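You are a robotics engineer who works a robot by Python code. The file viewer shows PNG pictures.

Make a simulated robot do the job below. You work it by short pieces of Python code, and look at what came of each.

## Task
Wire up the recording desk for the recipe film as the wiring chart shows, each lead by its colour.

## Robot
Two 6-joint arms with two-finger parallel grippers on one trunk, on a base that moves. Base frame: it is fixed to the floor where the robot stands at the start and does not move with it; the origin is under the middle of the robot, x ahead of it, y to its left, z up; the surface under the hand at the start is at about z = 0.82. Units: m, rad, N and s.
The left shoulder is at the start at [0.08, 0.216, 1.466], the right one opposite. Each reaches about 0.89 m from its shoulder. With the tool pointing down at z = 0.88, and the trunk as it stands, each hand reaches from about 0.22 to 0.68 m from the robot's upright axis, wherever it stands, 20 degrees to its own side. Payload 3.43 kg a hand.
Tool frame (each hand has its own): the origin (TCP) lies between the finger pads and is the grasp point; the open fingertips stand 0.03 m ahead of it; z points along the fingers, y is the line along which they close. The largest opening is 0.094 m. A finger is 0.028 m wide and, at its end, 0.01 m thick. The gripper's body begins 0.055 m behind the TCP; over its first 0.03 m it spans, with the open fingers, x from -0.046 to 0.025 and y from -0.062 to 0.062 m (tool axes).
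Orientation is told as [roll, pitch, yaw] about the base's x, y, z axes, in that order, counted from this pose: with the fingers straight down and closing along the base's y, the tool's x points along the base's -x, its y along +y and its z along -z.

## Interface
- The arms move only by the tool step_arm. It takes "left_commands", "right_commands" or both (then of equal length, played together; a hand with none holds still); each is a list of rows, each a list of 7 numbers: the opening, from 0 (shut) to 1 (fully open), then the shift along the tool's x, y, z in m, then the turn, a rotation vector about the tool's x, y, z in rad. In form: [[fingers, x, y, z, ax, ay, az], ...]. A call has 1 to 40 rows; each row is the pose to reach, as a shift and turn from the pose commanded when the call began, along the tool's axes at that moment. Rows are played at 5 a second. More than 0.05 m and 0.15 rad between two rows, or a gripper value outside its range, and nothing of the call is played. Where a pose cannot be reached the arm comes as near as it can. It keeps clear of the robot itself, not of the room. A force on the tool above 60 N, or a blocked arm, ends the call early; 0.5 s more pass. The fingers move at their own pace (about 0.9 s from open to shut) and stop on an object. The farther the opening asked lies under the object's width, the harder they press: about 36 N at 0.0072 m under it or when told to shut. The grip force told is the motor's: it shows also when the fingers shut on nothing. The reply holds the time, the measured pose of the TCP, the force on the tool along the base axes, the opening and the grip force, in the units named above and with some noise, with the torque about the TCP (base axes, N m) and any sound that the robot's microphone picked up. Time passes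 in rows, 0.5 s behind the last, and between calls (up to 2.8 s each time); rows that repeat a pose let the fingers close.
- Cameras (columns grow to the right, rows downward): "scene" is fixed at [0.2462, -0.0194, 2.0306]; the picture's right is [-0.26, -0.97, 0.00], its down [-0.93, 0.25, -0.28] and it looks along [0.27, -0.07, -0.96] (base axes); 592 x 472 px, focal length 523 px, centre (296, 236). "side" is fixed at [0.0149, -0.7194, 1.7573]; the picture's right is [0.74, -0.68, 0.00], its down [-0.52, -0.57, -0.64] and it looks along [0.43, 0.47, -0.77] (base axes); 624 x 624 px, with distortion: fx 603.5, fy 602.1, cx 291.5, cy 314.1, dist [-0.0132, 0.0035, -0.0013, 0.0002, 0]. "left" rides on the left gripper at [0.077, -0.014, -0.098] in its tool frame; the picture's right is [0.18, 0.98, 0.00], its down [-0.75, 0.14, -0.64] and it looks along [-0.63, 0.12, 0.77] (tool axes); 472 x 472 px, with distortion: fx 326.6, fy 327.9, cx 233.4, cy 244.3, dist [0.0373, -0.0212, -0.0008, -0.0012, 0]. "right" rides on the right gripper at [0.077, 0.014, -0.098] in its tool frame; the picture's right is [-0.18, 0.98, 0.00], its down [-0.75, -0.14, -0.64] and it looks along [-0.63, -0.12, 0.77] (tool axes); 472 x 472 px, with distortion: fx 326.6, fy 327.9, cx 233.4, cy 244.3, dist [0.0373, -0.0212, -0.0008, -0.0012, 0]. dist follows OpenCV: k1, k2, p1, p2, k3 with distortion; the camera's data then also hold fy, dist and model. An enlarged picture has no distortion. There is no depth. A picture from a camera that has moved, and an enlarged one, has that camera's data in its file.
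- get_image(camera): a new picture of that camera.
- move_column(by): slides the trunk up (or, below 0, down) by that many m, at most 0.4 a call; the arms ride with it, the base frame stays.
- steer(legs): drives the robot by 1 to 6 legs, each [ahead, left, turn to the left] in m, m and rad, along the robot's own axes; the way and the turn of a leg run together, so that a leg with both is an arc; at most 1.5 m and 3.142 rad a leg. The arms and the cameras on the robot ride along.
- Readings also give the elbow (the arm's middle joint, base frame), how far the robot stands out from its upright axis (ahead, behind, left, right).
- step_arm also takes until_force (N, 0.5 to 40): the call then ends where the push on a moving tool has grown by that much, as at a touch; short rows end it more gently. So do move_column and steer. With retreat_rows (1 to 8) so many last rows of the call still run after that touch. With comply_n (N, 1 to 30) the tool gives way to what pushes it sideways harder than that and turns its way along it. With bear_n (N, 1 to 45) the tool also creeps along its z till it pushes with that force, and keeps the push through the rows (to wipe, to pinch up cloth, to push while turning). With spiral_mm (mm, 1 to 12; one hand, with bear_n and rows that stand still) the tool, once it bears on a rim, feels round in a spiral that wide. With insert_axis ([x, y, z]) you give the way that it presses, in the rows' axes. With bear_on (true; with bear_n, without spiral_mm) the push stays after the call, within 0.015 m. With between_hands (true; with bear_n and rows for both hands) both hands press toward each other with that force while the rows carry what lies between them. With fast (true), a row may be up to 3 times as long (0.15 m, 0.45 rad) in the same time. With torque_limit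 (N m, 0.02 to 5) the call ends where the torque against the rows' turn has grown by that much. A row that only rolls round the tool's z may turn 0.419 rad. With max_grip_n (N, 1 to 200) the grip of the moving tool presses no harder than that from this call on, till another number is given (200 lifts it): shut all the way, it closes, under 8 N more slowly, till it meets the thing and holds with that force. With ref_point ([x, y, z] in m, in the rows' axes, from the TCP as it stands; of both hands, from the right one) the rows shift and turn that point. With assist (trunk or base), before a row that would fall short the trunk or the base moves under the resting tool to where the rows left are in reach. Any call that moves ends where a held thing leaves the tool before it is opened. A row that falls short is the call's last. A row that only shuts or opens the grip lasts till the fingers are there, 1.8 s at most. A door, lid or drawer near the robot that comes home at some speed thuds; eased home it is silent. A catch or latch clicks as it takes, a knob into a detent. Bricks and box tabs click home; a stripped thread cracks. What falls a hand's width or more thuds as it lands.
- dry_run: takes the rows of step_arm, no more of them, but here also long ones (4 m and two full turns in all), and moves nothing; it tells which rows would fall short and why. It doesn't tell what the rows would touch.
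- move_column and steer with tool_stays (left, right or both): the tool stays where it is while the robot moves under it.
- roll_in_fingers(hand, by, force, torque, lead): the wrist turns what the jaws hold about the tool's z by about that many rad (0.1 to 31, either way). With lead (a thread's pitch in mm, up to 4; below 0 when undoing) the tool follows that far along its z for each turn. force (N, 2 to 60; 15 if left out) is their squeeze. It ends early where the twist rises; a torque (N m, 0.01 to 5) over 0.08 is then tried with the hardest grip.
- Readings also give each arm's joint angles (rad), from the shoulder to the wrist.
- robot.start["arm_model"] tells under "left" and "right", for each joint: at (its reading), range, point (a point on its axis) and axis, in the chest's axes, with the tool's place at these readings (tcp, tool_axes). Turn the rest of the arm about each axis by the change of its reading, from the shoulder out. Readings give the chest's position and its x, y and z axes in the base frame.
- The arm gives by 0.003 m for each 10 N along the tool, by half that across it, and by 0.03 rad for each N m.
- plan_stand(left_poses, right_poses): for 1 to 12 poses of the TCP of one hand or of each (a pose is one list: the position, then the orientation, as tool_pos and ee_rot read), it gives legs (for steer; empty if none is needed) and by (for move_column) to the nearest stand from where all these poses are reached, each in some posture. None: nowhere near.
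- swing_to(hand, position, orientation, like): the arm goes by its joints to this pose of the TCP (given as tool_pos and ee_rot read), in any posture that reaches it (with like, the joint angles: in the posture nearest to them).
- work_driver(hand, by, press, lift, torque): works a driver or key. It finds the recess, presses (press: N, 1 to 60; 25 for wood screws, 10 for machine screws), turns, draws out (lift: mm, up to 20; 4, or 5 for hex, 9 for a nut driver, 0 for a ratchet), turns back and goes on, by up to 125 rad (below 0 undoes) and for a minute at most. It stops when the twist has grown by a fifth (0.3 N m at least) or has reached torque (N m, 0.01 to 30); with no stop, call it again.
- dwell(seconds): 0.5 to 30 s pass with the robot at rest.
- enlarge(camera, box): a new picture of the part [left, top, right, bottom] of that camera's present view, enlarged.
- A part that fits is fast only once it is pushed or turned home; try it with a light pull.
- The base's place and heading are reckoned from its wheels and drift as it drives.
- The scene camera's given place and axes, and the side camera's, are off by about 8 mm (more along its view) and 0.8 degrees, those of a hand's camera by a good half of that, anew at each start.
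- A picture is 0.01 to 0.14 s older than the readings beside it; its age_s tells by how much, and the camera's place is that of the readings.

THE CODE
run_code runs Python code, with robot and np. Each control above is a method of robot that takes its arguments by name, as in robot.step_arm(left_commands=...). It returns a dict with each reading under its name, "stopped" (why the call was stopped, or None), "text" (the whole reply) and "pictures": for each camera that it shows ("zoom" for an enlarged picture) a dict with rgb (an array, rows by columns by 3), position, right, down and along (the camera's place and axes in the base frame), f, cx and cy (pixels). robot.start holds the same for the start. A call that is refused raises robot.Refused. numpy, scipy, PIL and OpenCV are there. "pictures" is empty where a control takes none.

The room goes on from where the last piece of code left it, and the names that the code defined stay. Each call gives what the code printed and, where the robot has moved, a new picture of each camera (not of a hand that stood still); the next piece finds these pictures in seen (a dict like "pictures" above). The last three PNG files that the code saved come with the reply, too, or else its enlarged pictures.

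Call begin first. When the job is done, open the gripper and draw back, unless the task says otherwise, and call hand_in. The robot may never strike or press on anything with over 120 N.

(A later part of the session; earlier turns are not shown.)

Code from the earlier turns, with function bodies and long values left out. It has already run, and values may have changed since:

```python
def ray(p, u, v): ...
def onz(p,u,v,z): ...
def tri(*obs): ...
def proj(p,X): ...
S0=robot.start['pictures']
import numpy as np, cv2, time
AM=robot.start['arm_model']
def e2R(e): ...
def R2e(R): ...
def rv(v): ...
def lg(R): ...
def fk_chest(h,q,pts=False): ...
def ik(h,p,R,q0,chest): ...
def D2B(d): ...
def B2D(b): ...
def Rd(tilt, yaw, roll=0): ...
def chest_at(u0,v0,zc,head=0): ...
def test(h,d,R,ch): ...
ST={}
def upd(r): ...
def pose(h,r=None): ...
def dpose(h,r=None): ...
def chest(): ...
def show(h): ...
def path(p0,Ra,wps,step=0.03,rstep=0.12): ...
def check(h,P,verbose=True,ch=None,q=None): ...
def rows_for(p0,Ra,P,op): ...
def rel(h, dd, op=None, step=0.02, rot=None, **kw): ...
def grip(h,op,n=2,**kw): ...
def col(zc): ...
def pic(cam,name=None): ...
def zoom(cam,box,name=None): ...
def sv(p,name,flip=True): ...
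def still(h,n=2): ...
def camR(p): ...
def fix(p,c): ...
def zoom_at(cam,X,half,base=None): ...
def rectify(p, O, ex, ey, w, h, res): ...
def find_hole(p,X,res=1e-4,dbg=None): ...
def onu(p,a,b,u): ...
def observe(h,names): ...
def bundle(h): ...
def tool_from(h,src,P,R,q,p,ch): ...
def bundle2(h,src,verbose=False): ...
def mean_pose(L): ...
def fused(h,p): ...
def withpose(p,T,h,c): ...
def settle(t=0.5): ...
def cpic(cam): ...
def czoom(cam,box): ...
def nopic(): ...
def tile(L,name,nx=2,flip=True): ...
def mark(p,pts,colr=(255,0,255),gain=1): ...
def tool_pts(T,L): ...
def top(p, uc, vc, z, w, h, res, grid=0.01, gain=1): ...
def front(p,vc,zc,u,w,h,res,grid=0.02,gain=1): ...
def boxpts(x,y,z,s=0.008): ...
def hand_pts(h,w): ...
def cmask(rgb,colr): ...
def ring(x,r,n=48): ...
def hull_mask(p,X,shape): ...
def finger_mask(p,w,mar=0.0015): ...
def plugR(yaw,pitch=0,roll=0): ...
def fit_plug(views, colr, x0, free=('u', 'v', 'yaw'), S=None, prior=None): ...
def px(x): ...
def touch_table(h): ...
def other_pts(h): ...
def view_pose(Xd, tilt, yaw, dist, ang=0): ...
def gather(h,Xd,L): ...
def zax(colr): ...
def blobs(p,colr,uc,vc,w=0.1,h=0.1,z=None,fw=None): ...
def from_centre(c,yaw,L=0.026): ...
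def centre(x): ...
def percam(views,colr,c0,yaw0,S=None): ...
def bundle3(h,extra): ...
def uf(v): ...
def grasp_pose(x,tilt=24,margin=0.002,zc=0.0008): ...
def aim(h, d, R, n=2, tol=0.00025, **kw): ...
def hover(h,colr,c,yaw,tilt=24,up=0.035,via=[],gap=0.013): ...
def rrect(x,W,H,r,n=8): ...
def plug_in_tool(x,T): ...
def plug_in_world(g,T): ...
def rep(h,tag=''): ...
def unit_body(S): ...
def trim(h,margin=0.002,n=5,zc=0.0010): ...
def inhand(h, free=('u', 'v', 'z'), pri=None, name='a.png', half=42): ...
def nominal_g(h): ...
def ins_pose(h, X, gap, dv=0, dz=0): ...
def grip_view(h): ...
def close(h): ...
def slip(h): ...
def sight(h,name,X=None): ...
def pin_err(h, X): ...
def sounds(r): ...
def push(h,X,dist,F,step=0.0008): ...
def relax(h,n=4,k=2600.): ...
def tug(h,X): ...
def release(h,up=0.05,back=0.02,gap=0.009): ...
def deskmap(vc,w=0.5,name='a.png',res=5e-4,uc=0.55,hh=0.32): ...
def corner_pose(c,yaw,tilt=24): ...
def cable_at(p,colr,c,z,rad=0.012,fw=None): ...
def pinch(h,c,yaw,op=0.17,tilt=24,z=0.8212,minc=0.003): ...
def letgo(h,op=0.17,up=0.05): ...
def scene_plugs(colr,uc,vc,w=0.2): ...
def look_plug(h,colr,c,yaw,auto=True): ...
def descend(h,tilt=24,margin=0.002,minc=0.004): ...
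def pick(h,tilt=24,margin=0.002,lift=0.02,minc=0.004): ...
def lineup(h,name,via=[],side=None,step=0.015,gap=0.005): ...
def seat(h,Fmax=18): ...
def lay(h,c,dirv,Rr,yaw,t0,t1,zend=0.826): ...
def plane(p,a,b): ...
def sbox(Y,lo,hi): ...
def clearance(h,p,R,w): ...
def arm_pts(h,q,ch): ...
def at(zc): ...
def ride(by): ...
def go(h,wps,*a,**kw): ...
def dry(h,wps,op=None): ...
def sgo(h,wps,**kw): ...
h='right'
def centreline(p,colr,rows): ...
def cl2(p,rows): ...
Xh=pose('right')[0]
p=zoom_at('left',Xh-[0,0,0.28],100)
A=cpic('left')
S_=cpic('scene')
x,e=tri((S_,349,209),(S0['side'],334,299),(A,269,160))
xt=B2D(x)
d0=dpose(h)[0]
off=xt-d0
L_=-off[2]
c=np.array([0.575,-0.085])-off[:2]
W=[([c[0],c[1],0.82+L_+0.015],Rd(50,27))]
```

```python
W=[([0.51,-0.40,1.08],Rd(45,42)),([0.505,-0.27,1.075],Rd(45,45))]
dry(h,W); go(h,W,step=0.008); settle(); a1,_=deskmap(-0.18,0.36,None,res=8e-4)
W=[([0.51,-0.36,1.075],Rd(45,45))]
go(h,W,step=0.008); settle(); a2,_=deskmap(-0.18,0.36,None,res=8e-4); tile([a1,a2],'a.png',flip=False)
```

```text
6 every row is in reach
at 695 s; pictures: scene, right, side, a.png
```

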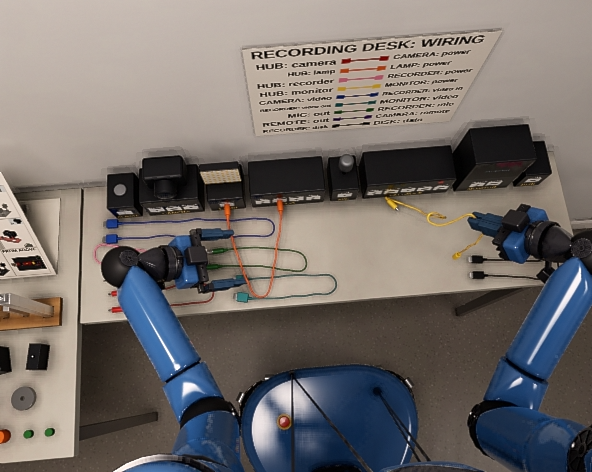

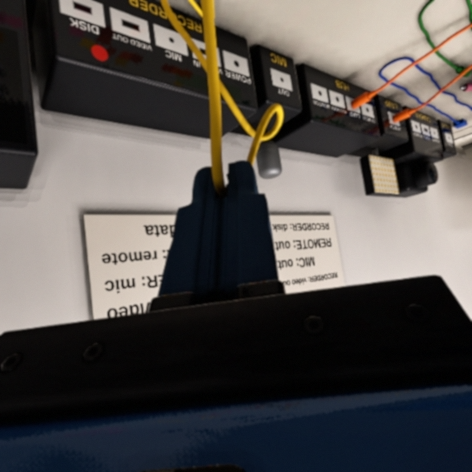

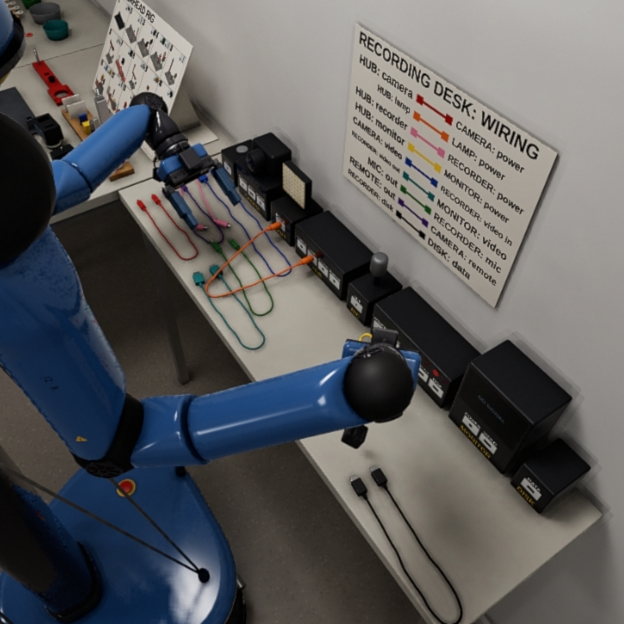

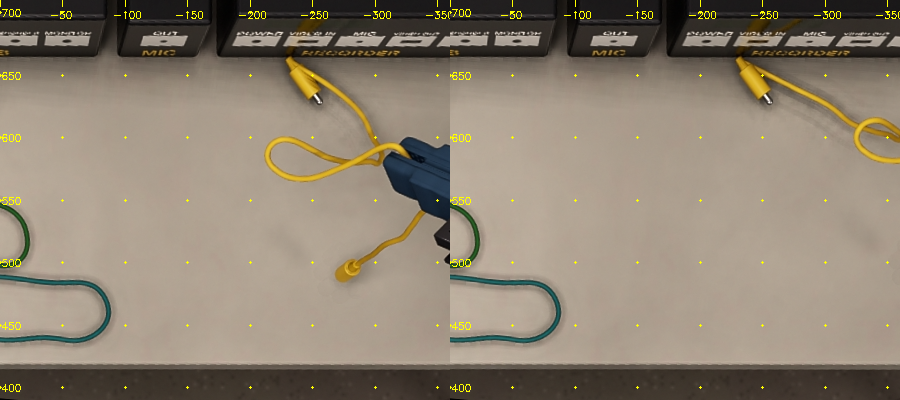

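```python
W=[([0.50,-0.28,1.17],Rd(46,35)),([0.51,-0.19,1.25],Rd(48,30)),([0.505,-0.08,1.265],Rd(48,30))]
dry(h,W); go(h,W,step=0.008); settle(2)
def both_views(vc):
    a,_=deskmap(vc,0.36,None,res=8e-4); b=zoom('side',[230,230,430,430])['rgb']; return [a,cv2.resize(b,(400,400),interpolation=cv2.INTER_AREA)]
v1=both_views(-0.15)
go(h,[([0.505,-0.11,1.225],Rd(48,30)),([0.505,-0.17,1.195],Rd(48,30))],step=0.005); settle()
v2=both_views(-0.15); tile(v1+v2,'a.png',flip=False)
```

```text
11 every row is in reach
at 717 s; pictures: scene, right, side, a.png
```

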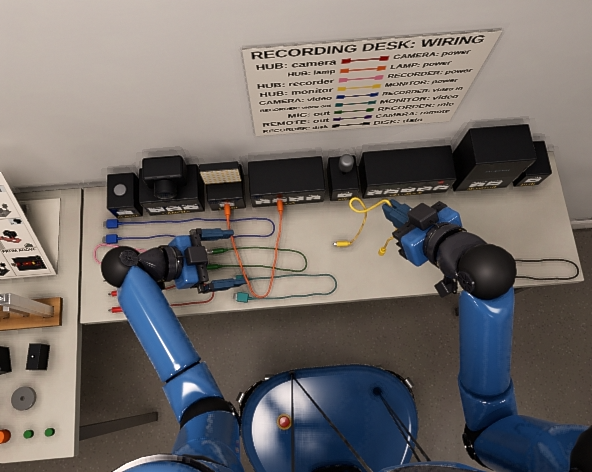

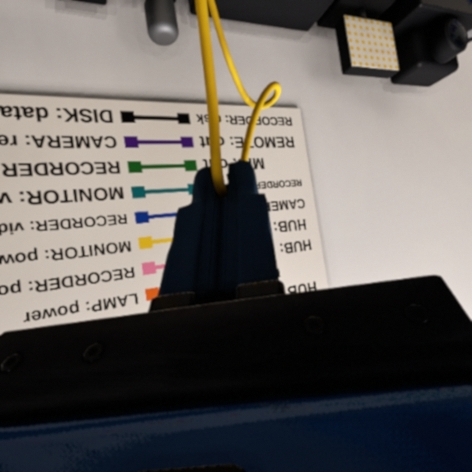

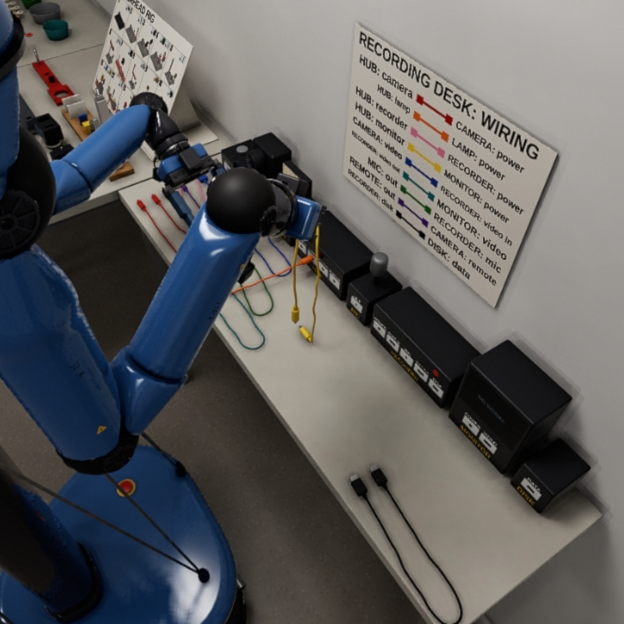

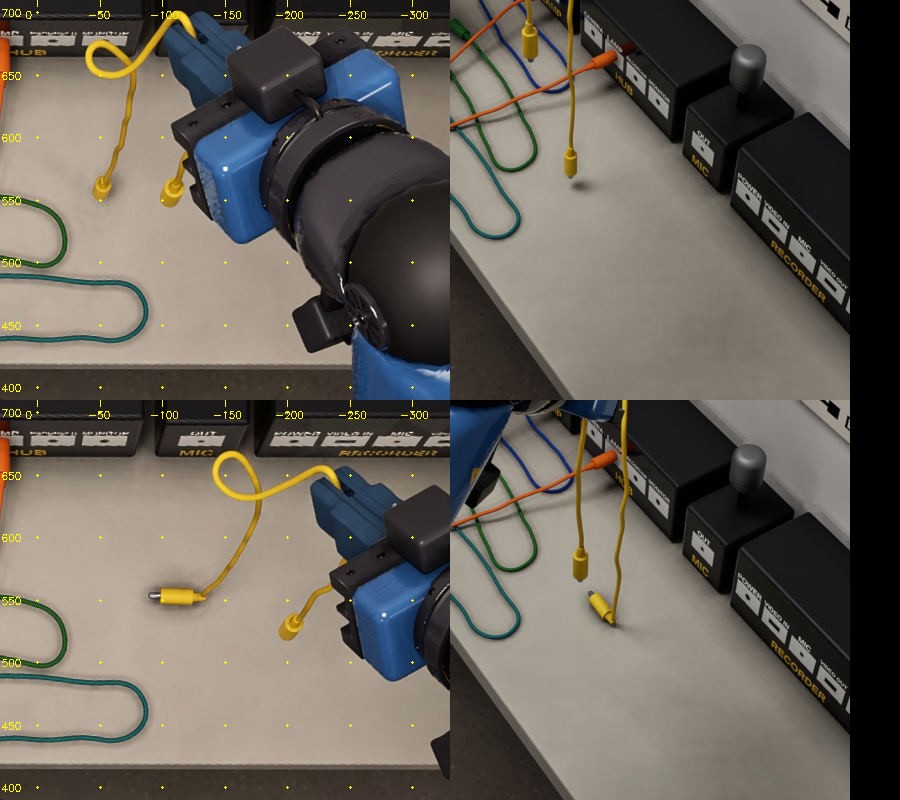

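```python
W=[([0.508,-0.25,1.175],Rd(47,35)),([0.512,-0.34,1.14],Rd(46,42))]
go(h,W,step=0.006); settle(); v1=both_views(-0.2)
W=[([0.52,-0.41,1.10],Rd(45,48)),([0.525,-0.45,1.07],Rd(45,52))]
dry(h,W); go(h,W,step=0.006); settle(); v2=both_views(-0.2); tile(v1+v2,'a.png',flip=False); show(h)
```

```text
5 every row is in reach
right uvz [ 0.5233 -0.4509  1.0701] tilt,yaw,roll [44.9 51.5  0.5] F(desk) [ 0.5 -0.1  0.1] w 0.0032 g 30.6 q [ 0.74  0.17  0.    1.78  0.83 -1.88 -1.34] zc 1.4867 stop None
at 735 s; pictures: scene, right, side, a.png
```

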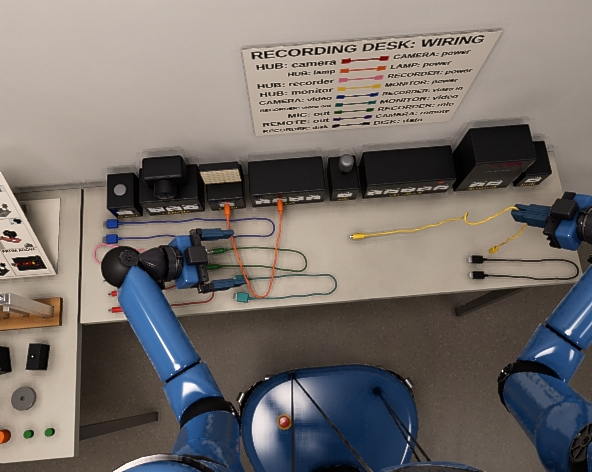

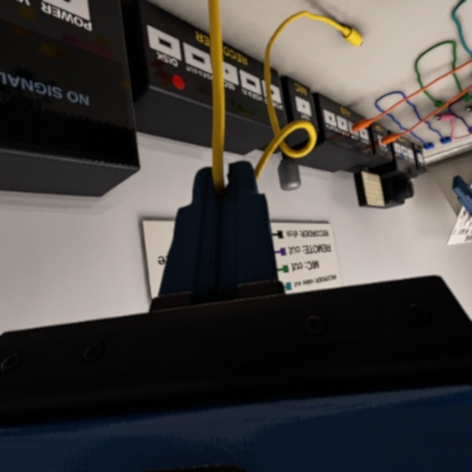

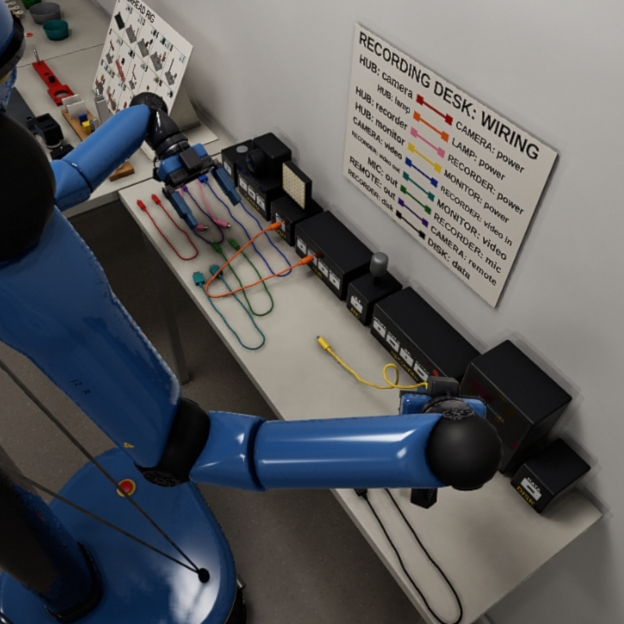

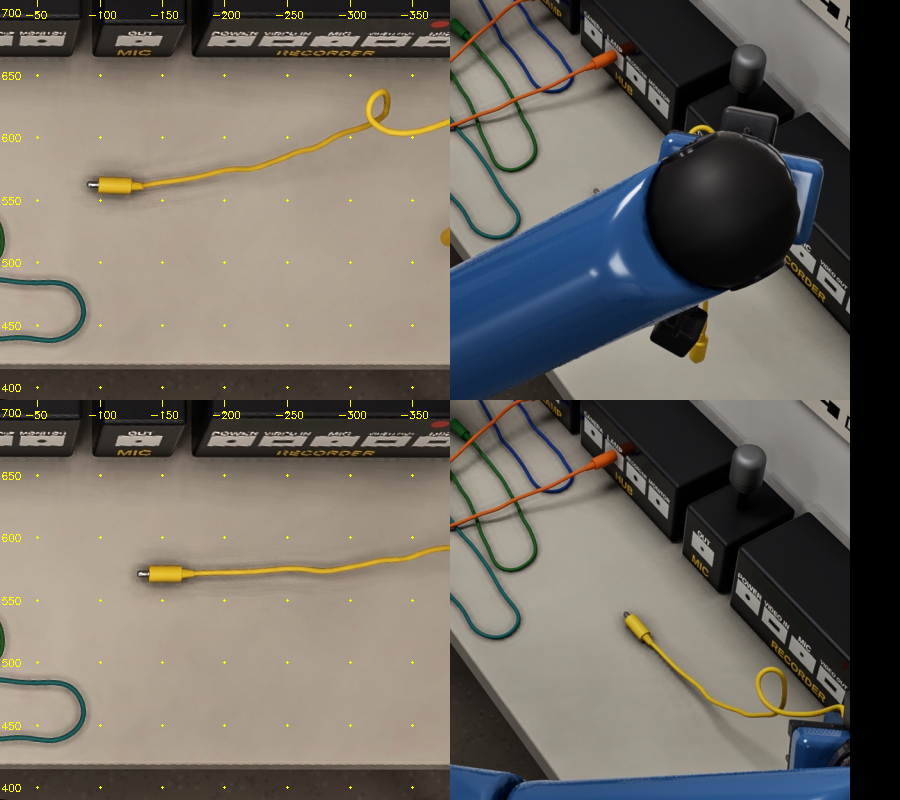

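```python
(c,yaw),=scene_plugs('yellow',0.57,-0.15,0.14)[:1]
for zc in (1.42,1.39,1.36,1.33):
    o=[]
    for t in (24,14):
        d,R=grasp_pose(from_centre([c[0],c[1],0.827],yaw),t); q,e,m=ik('left',D2B(d),R,AM['left']['at'],at(zc)); o.append((t,round(e,3),round(q[3],2),round(m,2)))
    for d,t,y in [([0.523,-0.451,1.07],45,52),([0.53,-0.44,1.06],48,25),([0.53,-0.44,1.06],52,10)]:
        q,e,m=ik('right',D2B(d),Rd(t,y),ST['right_joint angles'],at(zc)); o.append((y,round(e,3),round(m,2)))
    print(zc,[tuple(map(float,a)) for a in o])
nopic()
```

```text
yellow [ 0.5701 -0.1519  0.8272] yaw 90.3 inl 0.93
1.42 [(24.0, 0.016, 0.43, 0.4), (14.0, 0.0, 0.6, 0.54), (52.0, 0.0, 0.0), (25.0, 0.0, 0.35), (10.0, 0.0, 0.37)]
1.39 [(24.0, 0.0, 0.36, 0.32), (14.0, 0.0, 0.8, 0.4), (52.0, 0.02, 0.0), (25.0, 0.0, 0.28), (10.0, 0.0, 0.31)]
1.36 [(24.0, 0.0, 0.66, 0.3), (14.0, 0.0, 0.93, 0.29), (52.0, 0.039, 0.0), (25.0, 0.0, 0.21), (10.0, 0.0, 0.25)]
1.33 [(24.0, 0.0, 0.82, 0.18), (14.0, 0.0, 1.04, 0.19), (52.0, 0.057, 0.0), (25.0, 0.0, 0.13), (10.0, 0.0, 0.2)]
at 735 s; pictures: a.png
```

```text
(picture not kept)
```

```python
go('right',[([0.523,-0.445,1.065],Rd(47,38))],step=0.006,rstep=0.04)
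col(1.40); show('right')
(c,yaw),=scene_plugs('yellow',0.58,-0.15,0.14)[:1]
h='left'
x=hover(h,'yellow',c,yaw,tilt=16,via=[([0.53,0.08,1.0],Rd(30,-10)),([0.56,-0.05,0.96],Rd(18,70))])
```

```text
right uvz [ 0.5237 -0.4437  1.0652] tilt,yaw,roll [47.2 38.8 -0.5] F(desk) [-0.5 -0.4 -1.4] w 0.0032 g 31.1 q [ 0.73  0.14  0.    2.06  0.85 -1.87 -1.  ] zc 1.403 stop None
yellow [ 0.5702 -0.1518  0.8272] yaw 90.2 inl 0.93
yellow centre [ 0.5728 -0.1524  0.8272] yaw 90.7 inl 0.99 n 104
at 748 s; pictures: scene, right, left, side, a.png
```

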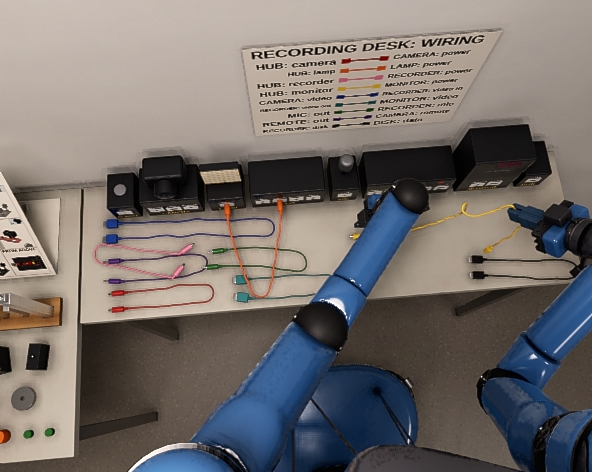

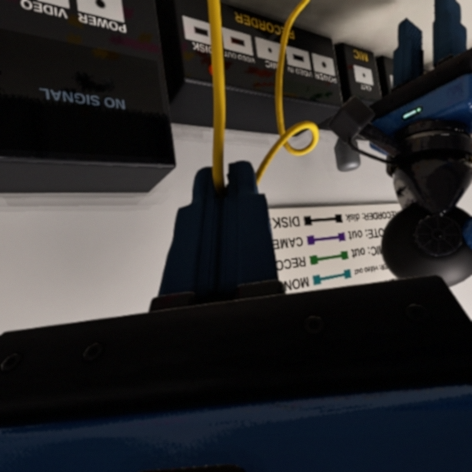

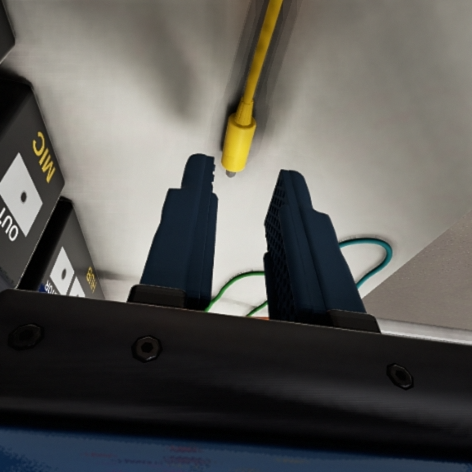

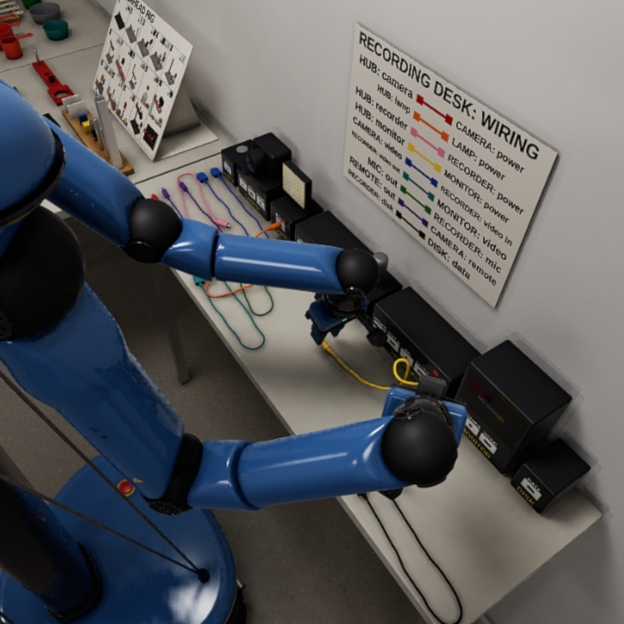

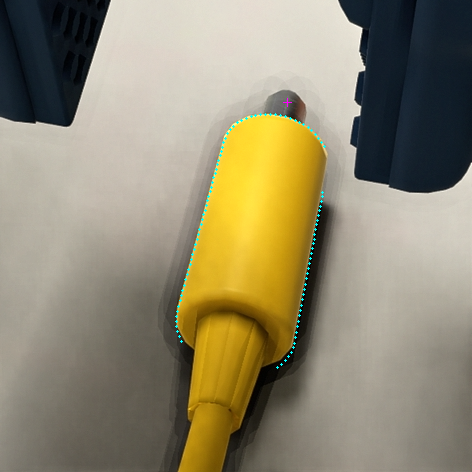

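```python
pick(h,tilt=16)
go(h,[([0.585,-0.13,0.89],Rd(16,45)),([0.60,-0.11,0.905],Rd(16,10))],step=0.008,rstep=0.06)
go('right',[([0.525,-0.34,1.07],Rd(47,30))],step=0.008,rstep=0.04)
L=lineup(h,'hub_monitor',side=0.03,step=0.008); tile(L,'b.png')
```

```text
clear (0.0462, 'body', 'rec')
trim along -0.4 lat -0.2 z -0.7 Fz -0.0 inl 0.98 dyaw 0.3
width 0.0112 force 36.2 F [-0.33, -0.02, 0.34]
plug in tool [-0.0149  0.      0.0325]
slip: top rows 406 406 w 0.0112
hole [ 0.     -0.5026  0.2646] [0.007  0.0069]
hole [-0.      0.1053  0.6018] [0.007  0.0068]
tip [-4.7 -0.   0. ] F [-0.3 -0.   0.2]
slip: top rows 406 407 w 0.0112
at 787 s; pictures: scene, right, left, side, a.png, b.png
```

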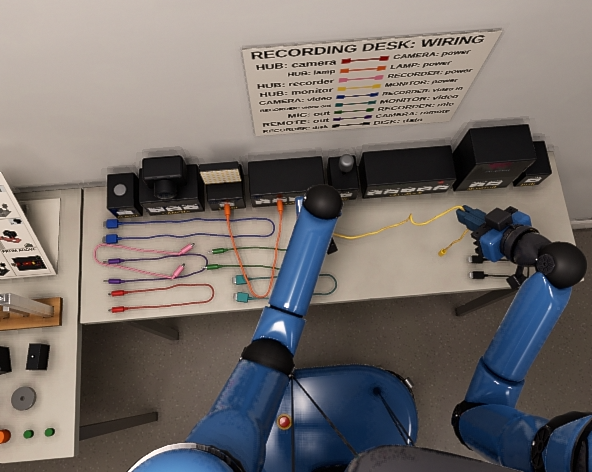

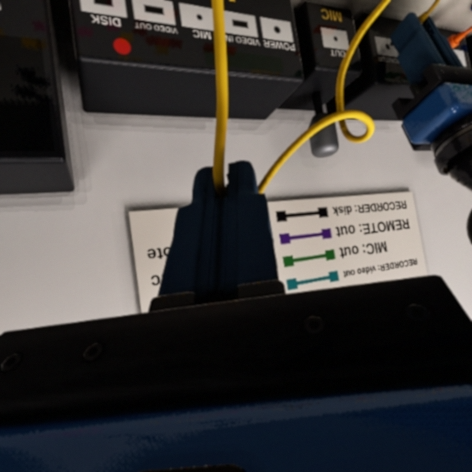

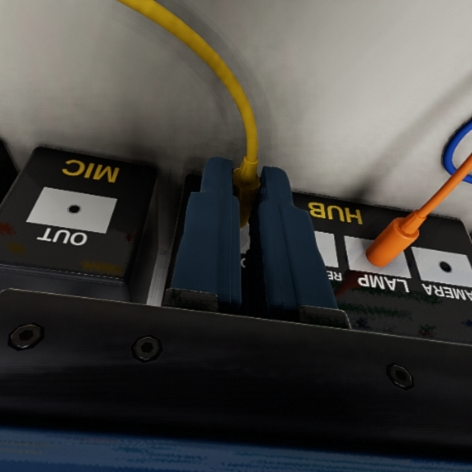

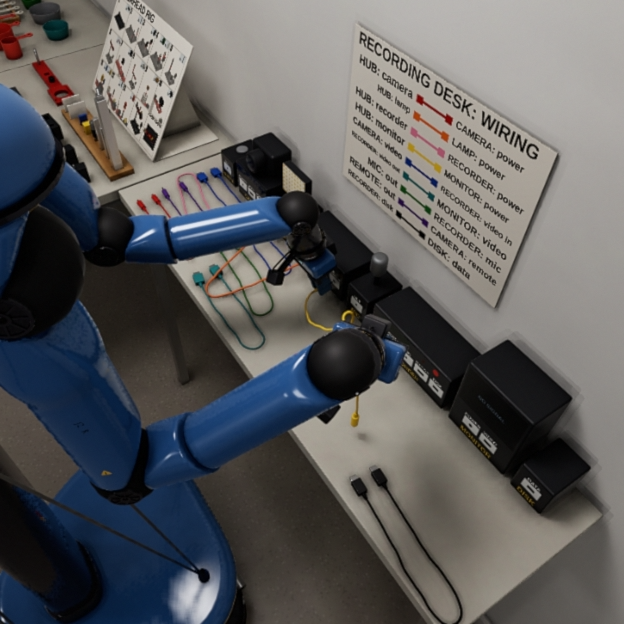

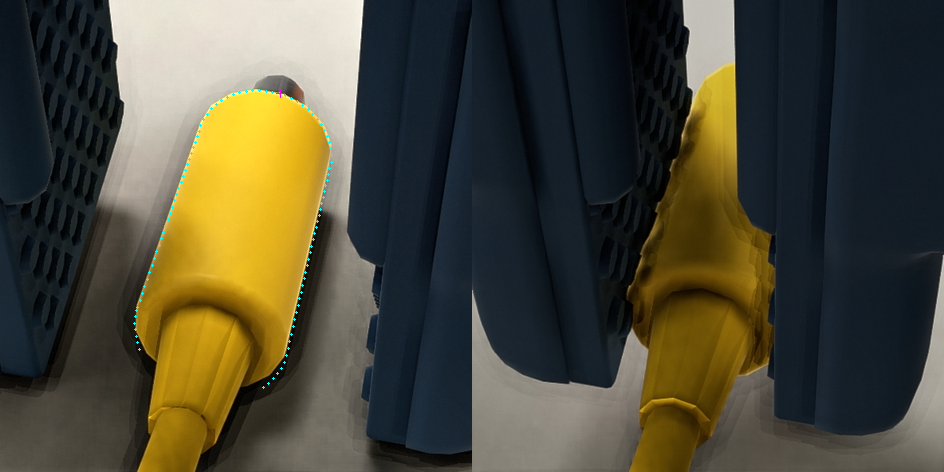

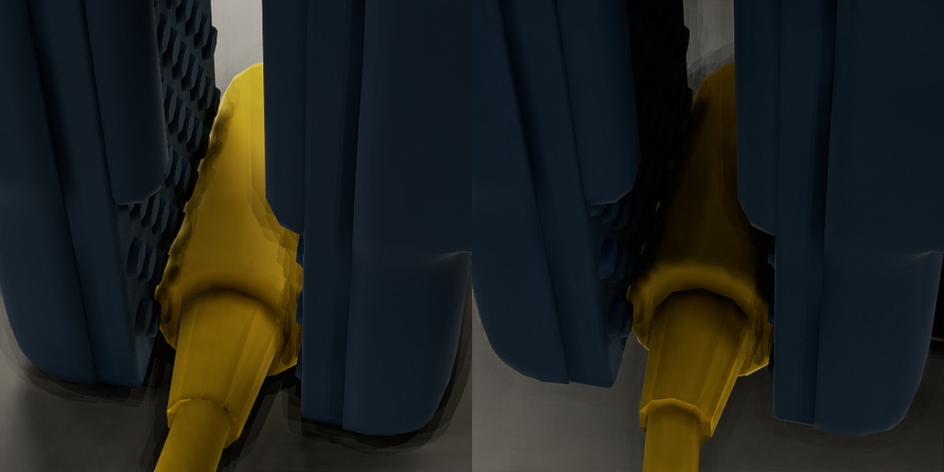

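```python
ok=seat(h); assert ok
release(h); go(h,[([0.56,0.12,0.98],Rd(30,-30))])
col(1.48)
h='right'
W=[([0.55,-0.385,1.07],Rd(45,50)),([0.55,-0.37,1.03],Rd(43,55)),([0.55,-0.32,0.99],Rd(40,65)),([0.55,-0.28,0.94],Rd(35,75))]
dry(h,W); go(h,W,step=0.006,rstep=0.05); settle(); tile(both_views(-0.33),'a.png',flip=False)
```

```text
STOP stopped in row 14 (left hand): the force on the tool changed by as much as was asked; the commanded pose now lies on the row's line, as far along as the tool got
push 11.7 mm lim 5 -> tip [ 2.9  0.6 -1.6] F end [ 2.1 -0.2  0. ] F [0.8 0.1 0.7] [] 
push 11.1 mm lim 18 -> tip [ 8.8 -0.1 -2.4] F end [-9.5 -1.3 -1.4] F [-9.2 -0.9 -0.5] ['heard: snap'] 
relaxed [ 2.3 -0.7  1.1]
pull: tip 8.5 -> 8.7 F [3.8 1.6 2.5] []
relaxed [-1.  -0.2 -1.6] []
released [] 0.0223
9 every row is in reach
at 824 s; pictures: scene, right, left, side, a.png
```

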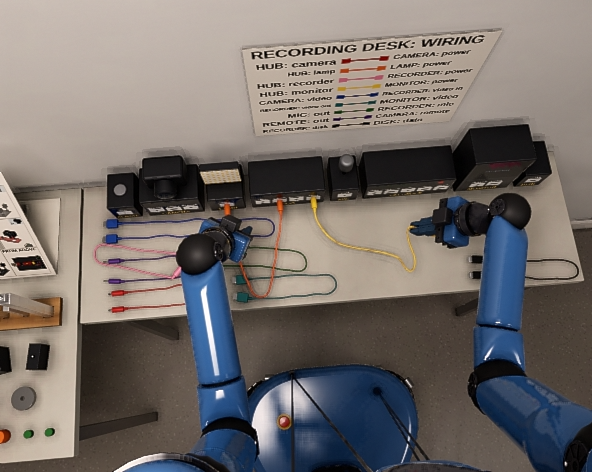

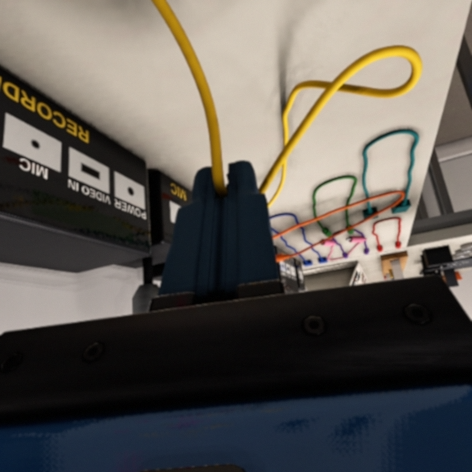

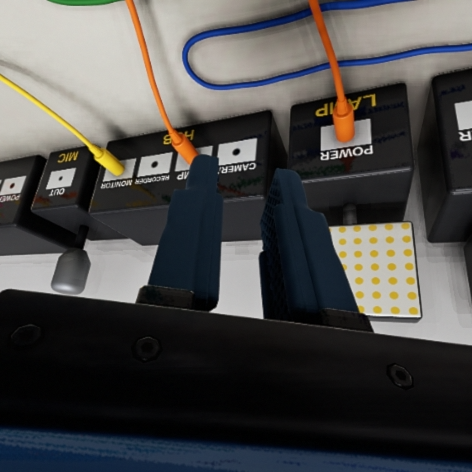

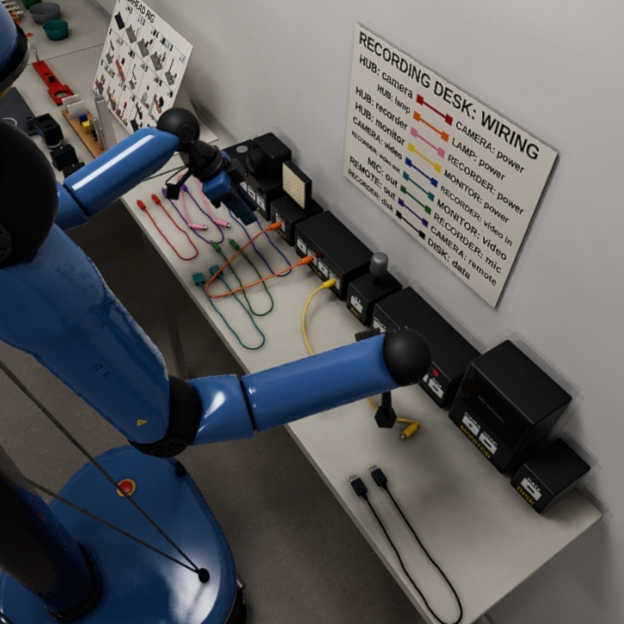

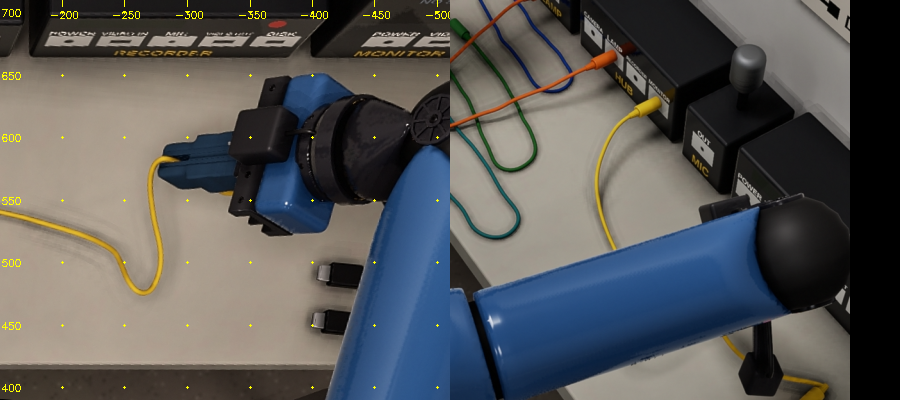

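```python
W=[([0.55,-0.225,0.89],Rd(28,85)),([0.55,-0.20,0.858],Rd(24,88))]
go(h,W,step=0.006,rstep=0.05,minc=0.003); settle(); letgo(h,0.25,0.06)
go(h,[([0.52,-0.15,0.98],Rd(30,30))]); settle()
im,_=deskmap(-0.36,0.46); scene_plugs('yellow',0.56,-0.39,0.2)
```

```text
at 836 s; pictures: scene, right, side, a.png
```

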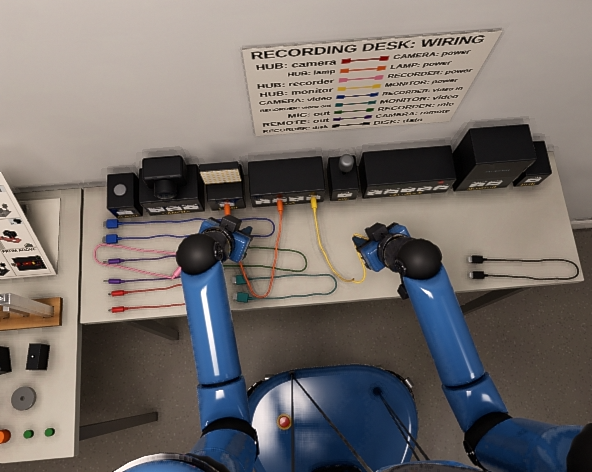

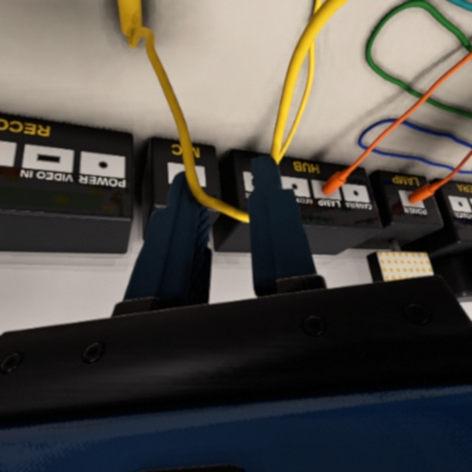

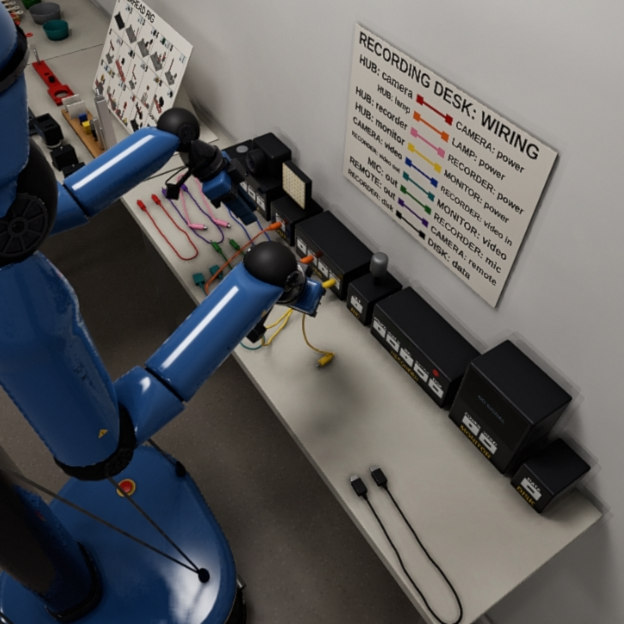

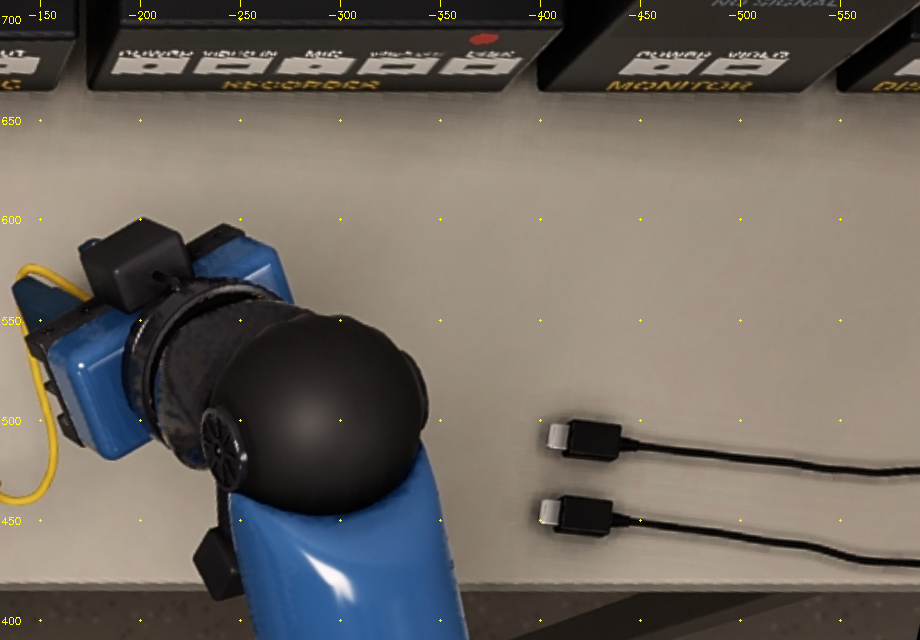

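```python
go(h,[([0.54,-0.19,0.875],Rd(10,35)),([0.54,-0.19,0.868],Rd(-5,40))],step=0.008,rstep=0.06); settle(); A=cpic(h)
go(h,[([0.535,-0.193,0.90],Rd(-5,40))],step=0.004); settle(); B=cpic(h)
tile([A,B],'a.png')
```

```text
at 843 s; pictures: scene, right, side, a.png
```

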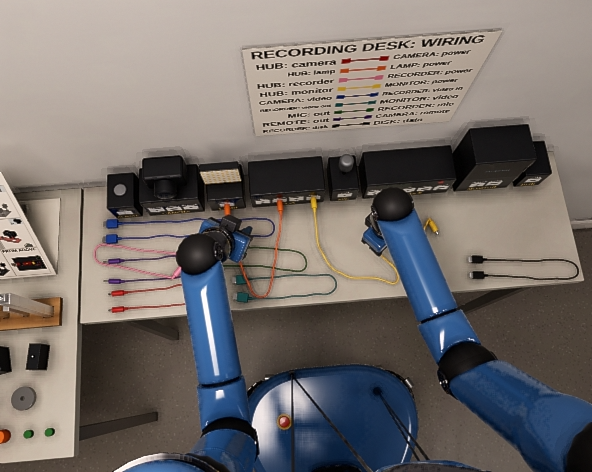

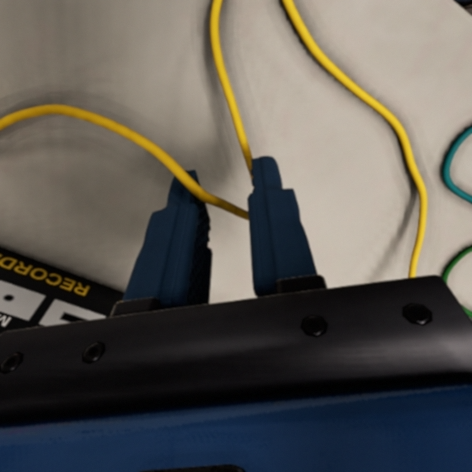

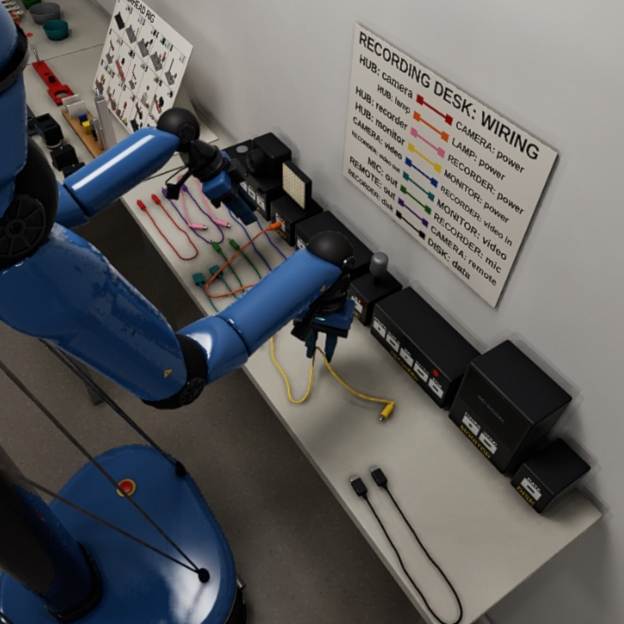

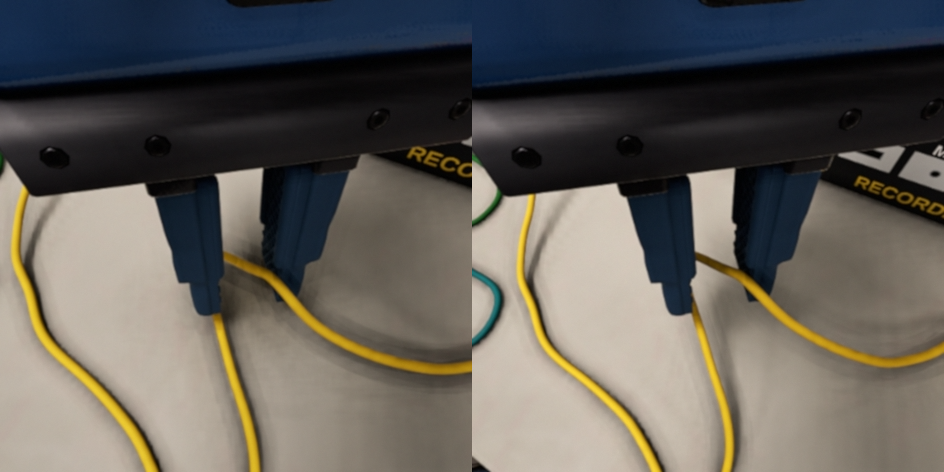

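```python
go(h,[([0.54,-0.19,0.868],Rd(0,75))],step=0.006,rstep=0.06); grip(h,0.8,1); settle(); A=cpic(h)
go(h,[([0.54,-0.19,0.93],Rd(0,75))],step=0.006); settle(); B=cpic(h)
tile([A,B],'a.png')
```

```text
at 850 s; pictures: scene, right, side, a.png
```

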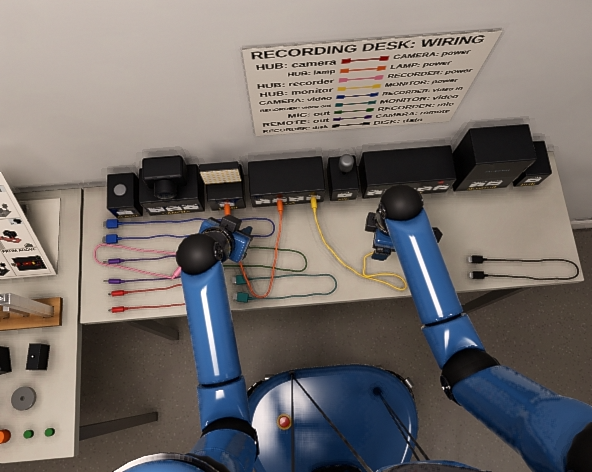

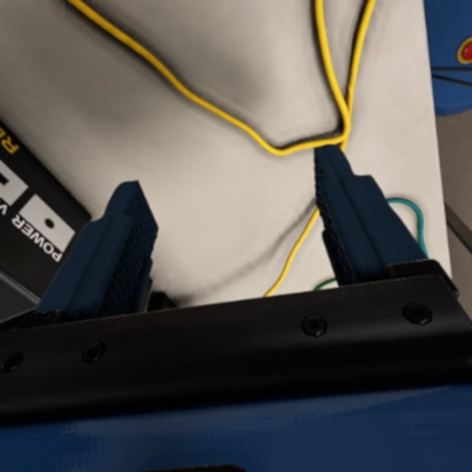

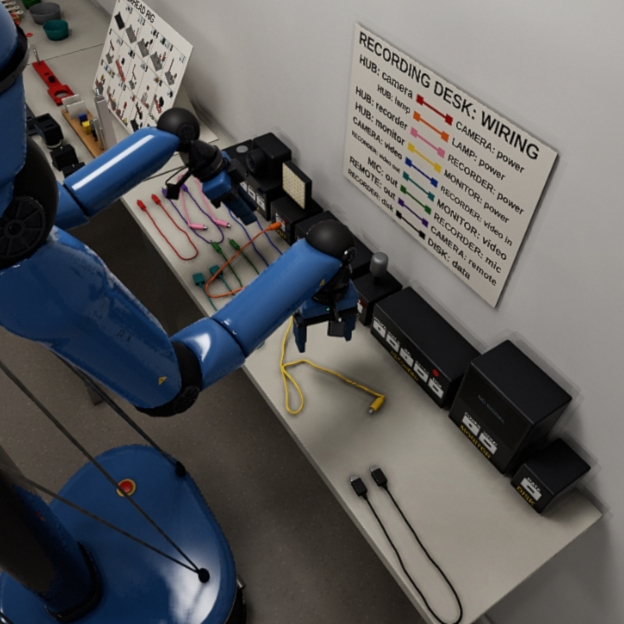

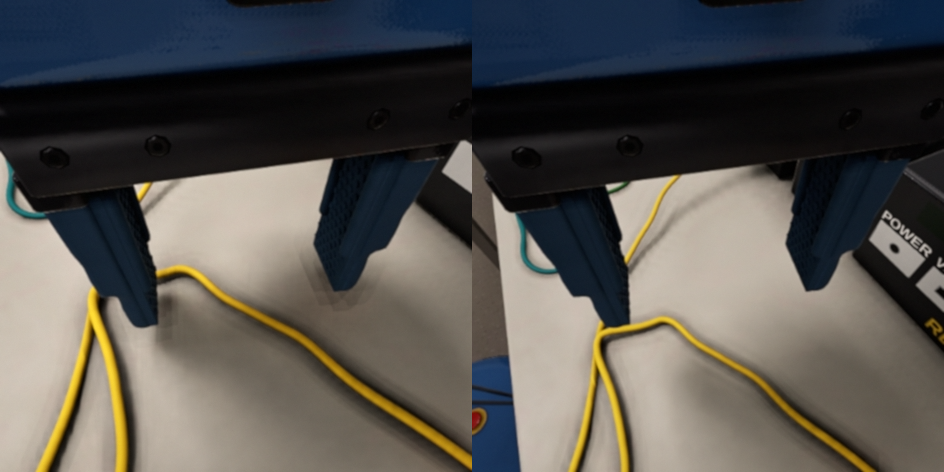

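```python
go(h,[([0.53,-0.10,0.98],Rd(20,30))]); settle()
im,_=deskmap(-0.30,0.46); scene_plugs('yellow',0.57,-0.33,0.16)
```

```text
yellow [ 0.5716 -0.3141  0.8272] yaw -162.1 inl 0.92
at 853 s; pictures: scene, right, side, a.png
```

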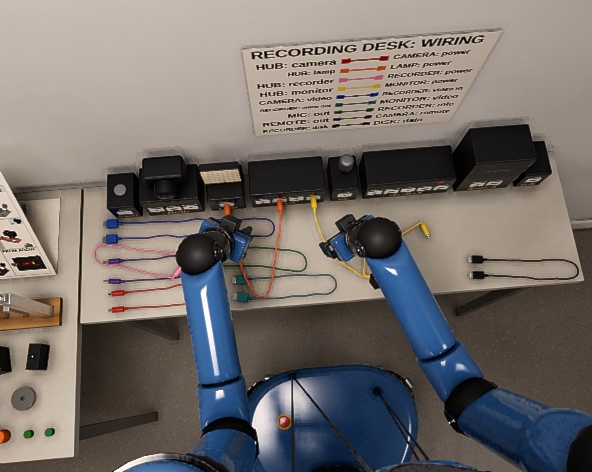

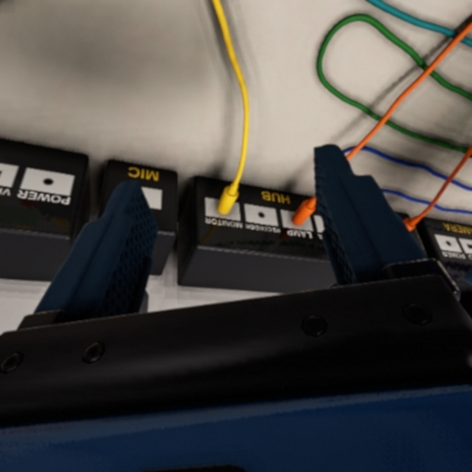

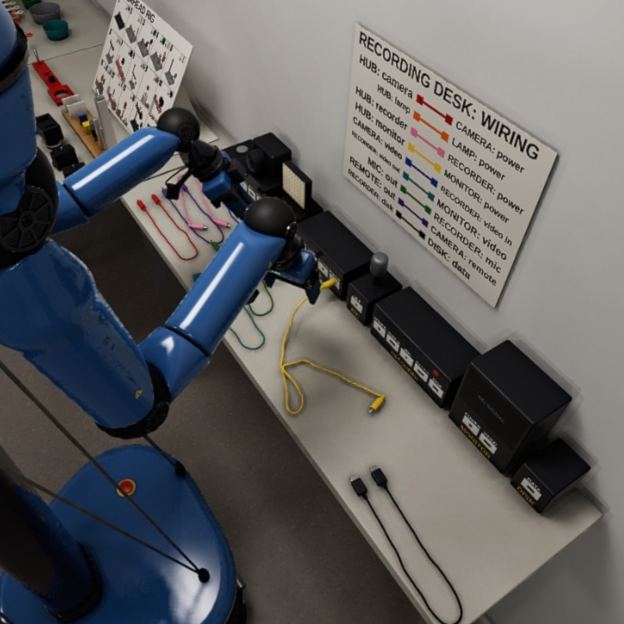

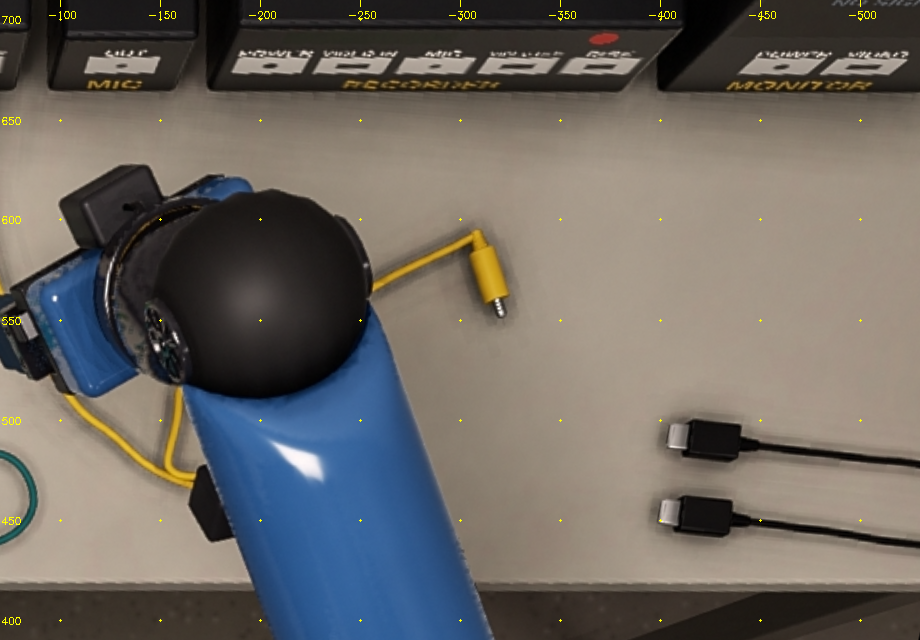

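```python
lib = r'''
def centre_pose(c,yaw,z,tilt=0):
    R=Rd(tilt,yaw); return B2D(D2B([c[0],c[1],z])-R@np.array([0,0,0.03])),R
def turn_plug(h,cg,yaw,c2,yaw2,W,lift=0.012):
    a=np.array([np.cos(np.radians(yaw)),np.sin(np.radians(yaw))])
    pinch(h,np.array(cg)-0.014*a,yaw,op=(W+0.013)/0.094,tilt=0,z=0.8215)
    assert ST[h+'_width']>W-0.004
    go(h,[centre_pose(cg,yaw,0.8215+lift),centre_pose(c2,yaw2,0.8215+lift)],step=0.006,rstep=0.08,minc=-0.001)
    rel(h,[0,0,-lift+0.0005],step=0.002,until_force=3); grip(h,(W+0.016)/0.094,1,max_grip_n=200)
    rel(h,[0,0,0.045],step=0.008); settle()
'''
open('lib25.py','w').write(lib); exec(lib)
col(1.44)
go(h,[centre_pose([0.561,-0.3175],18,0.87)],op=0.28); settle()
x=look_plug(h,'yellow',[0.5716,-0.3141],-162); c=centre(x); a=plugR(x['yaw'])[:,0]
cg=B2D(D2B(c)+a*0.011)
turn_plug(h,cg[:2],x['yaw']+180,[0.585,-0.35],x['yaw']+180+105,0.013)
show(h); sv(cpic(h),'a.png')
```

```text
yellow centre [ 0.5759 -0.3153  0.8272] yaw -161.3 inl 0.90 n 114
corner [ 0.5513 -0.3222  0.8218] [0.08, -0.26, -0.27]
pinch w 0.0119 13.6
right uvz [ 0.5878 -0.3488  0.8977] tilt,yaw,roll [  0.1 123.7  -0.1] F(desk) [ 0.4 -0.3 -0.3] w 0.029 g 0.1 q [ 0.13  0.29  0.    1.39  0.   -1.68 -2.28] zc 1.4411 stop None
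at 874 s; pictures: scene, right, side, a.png
```

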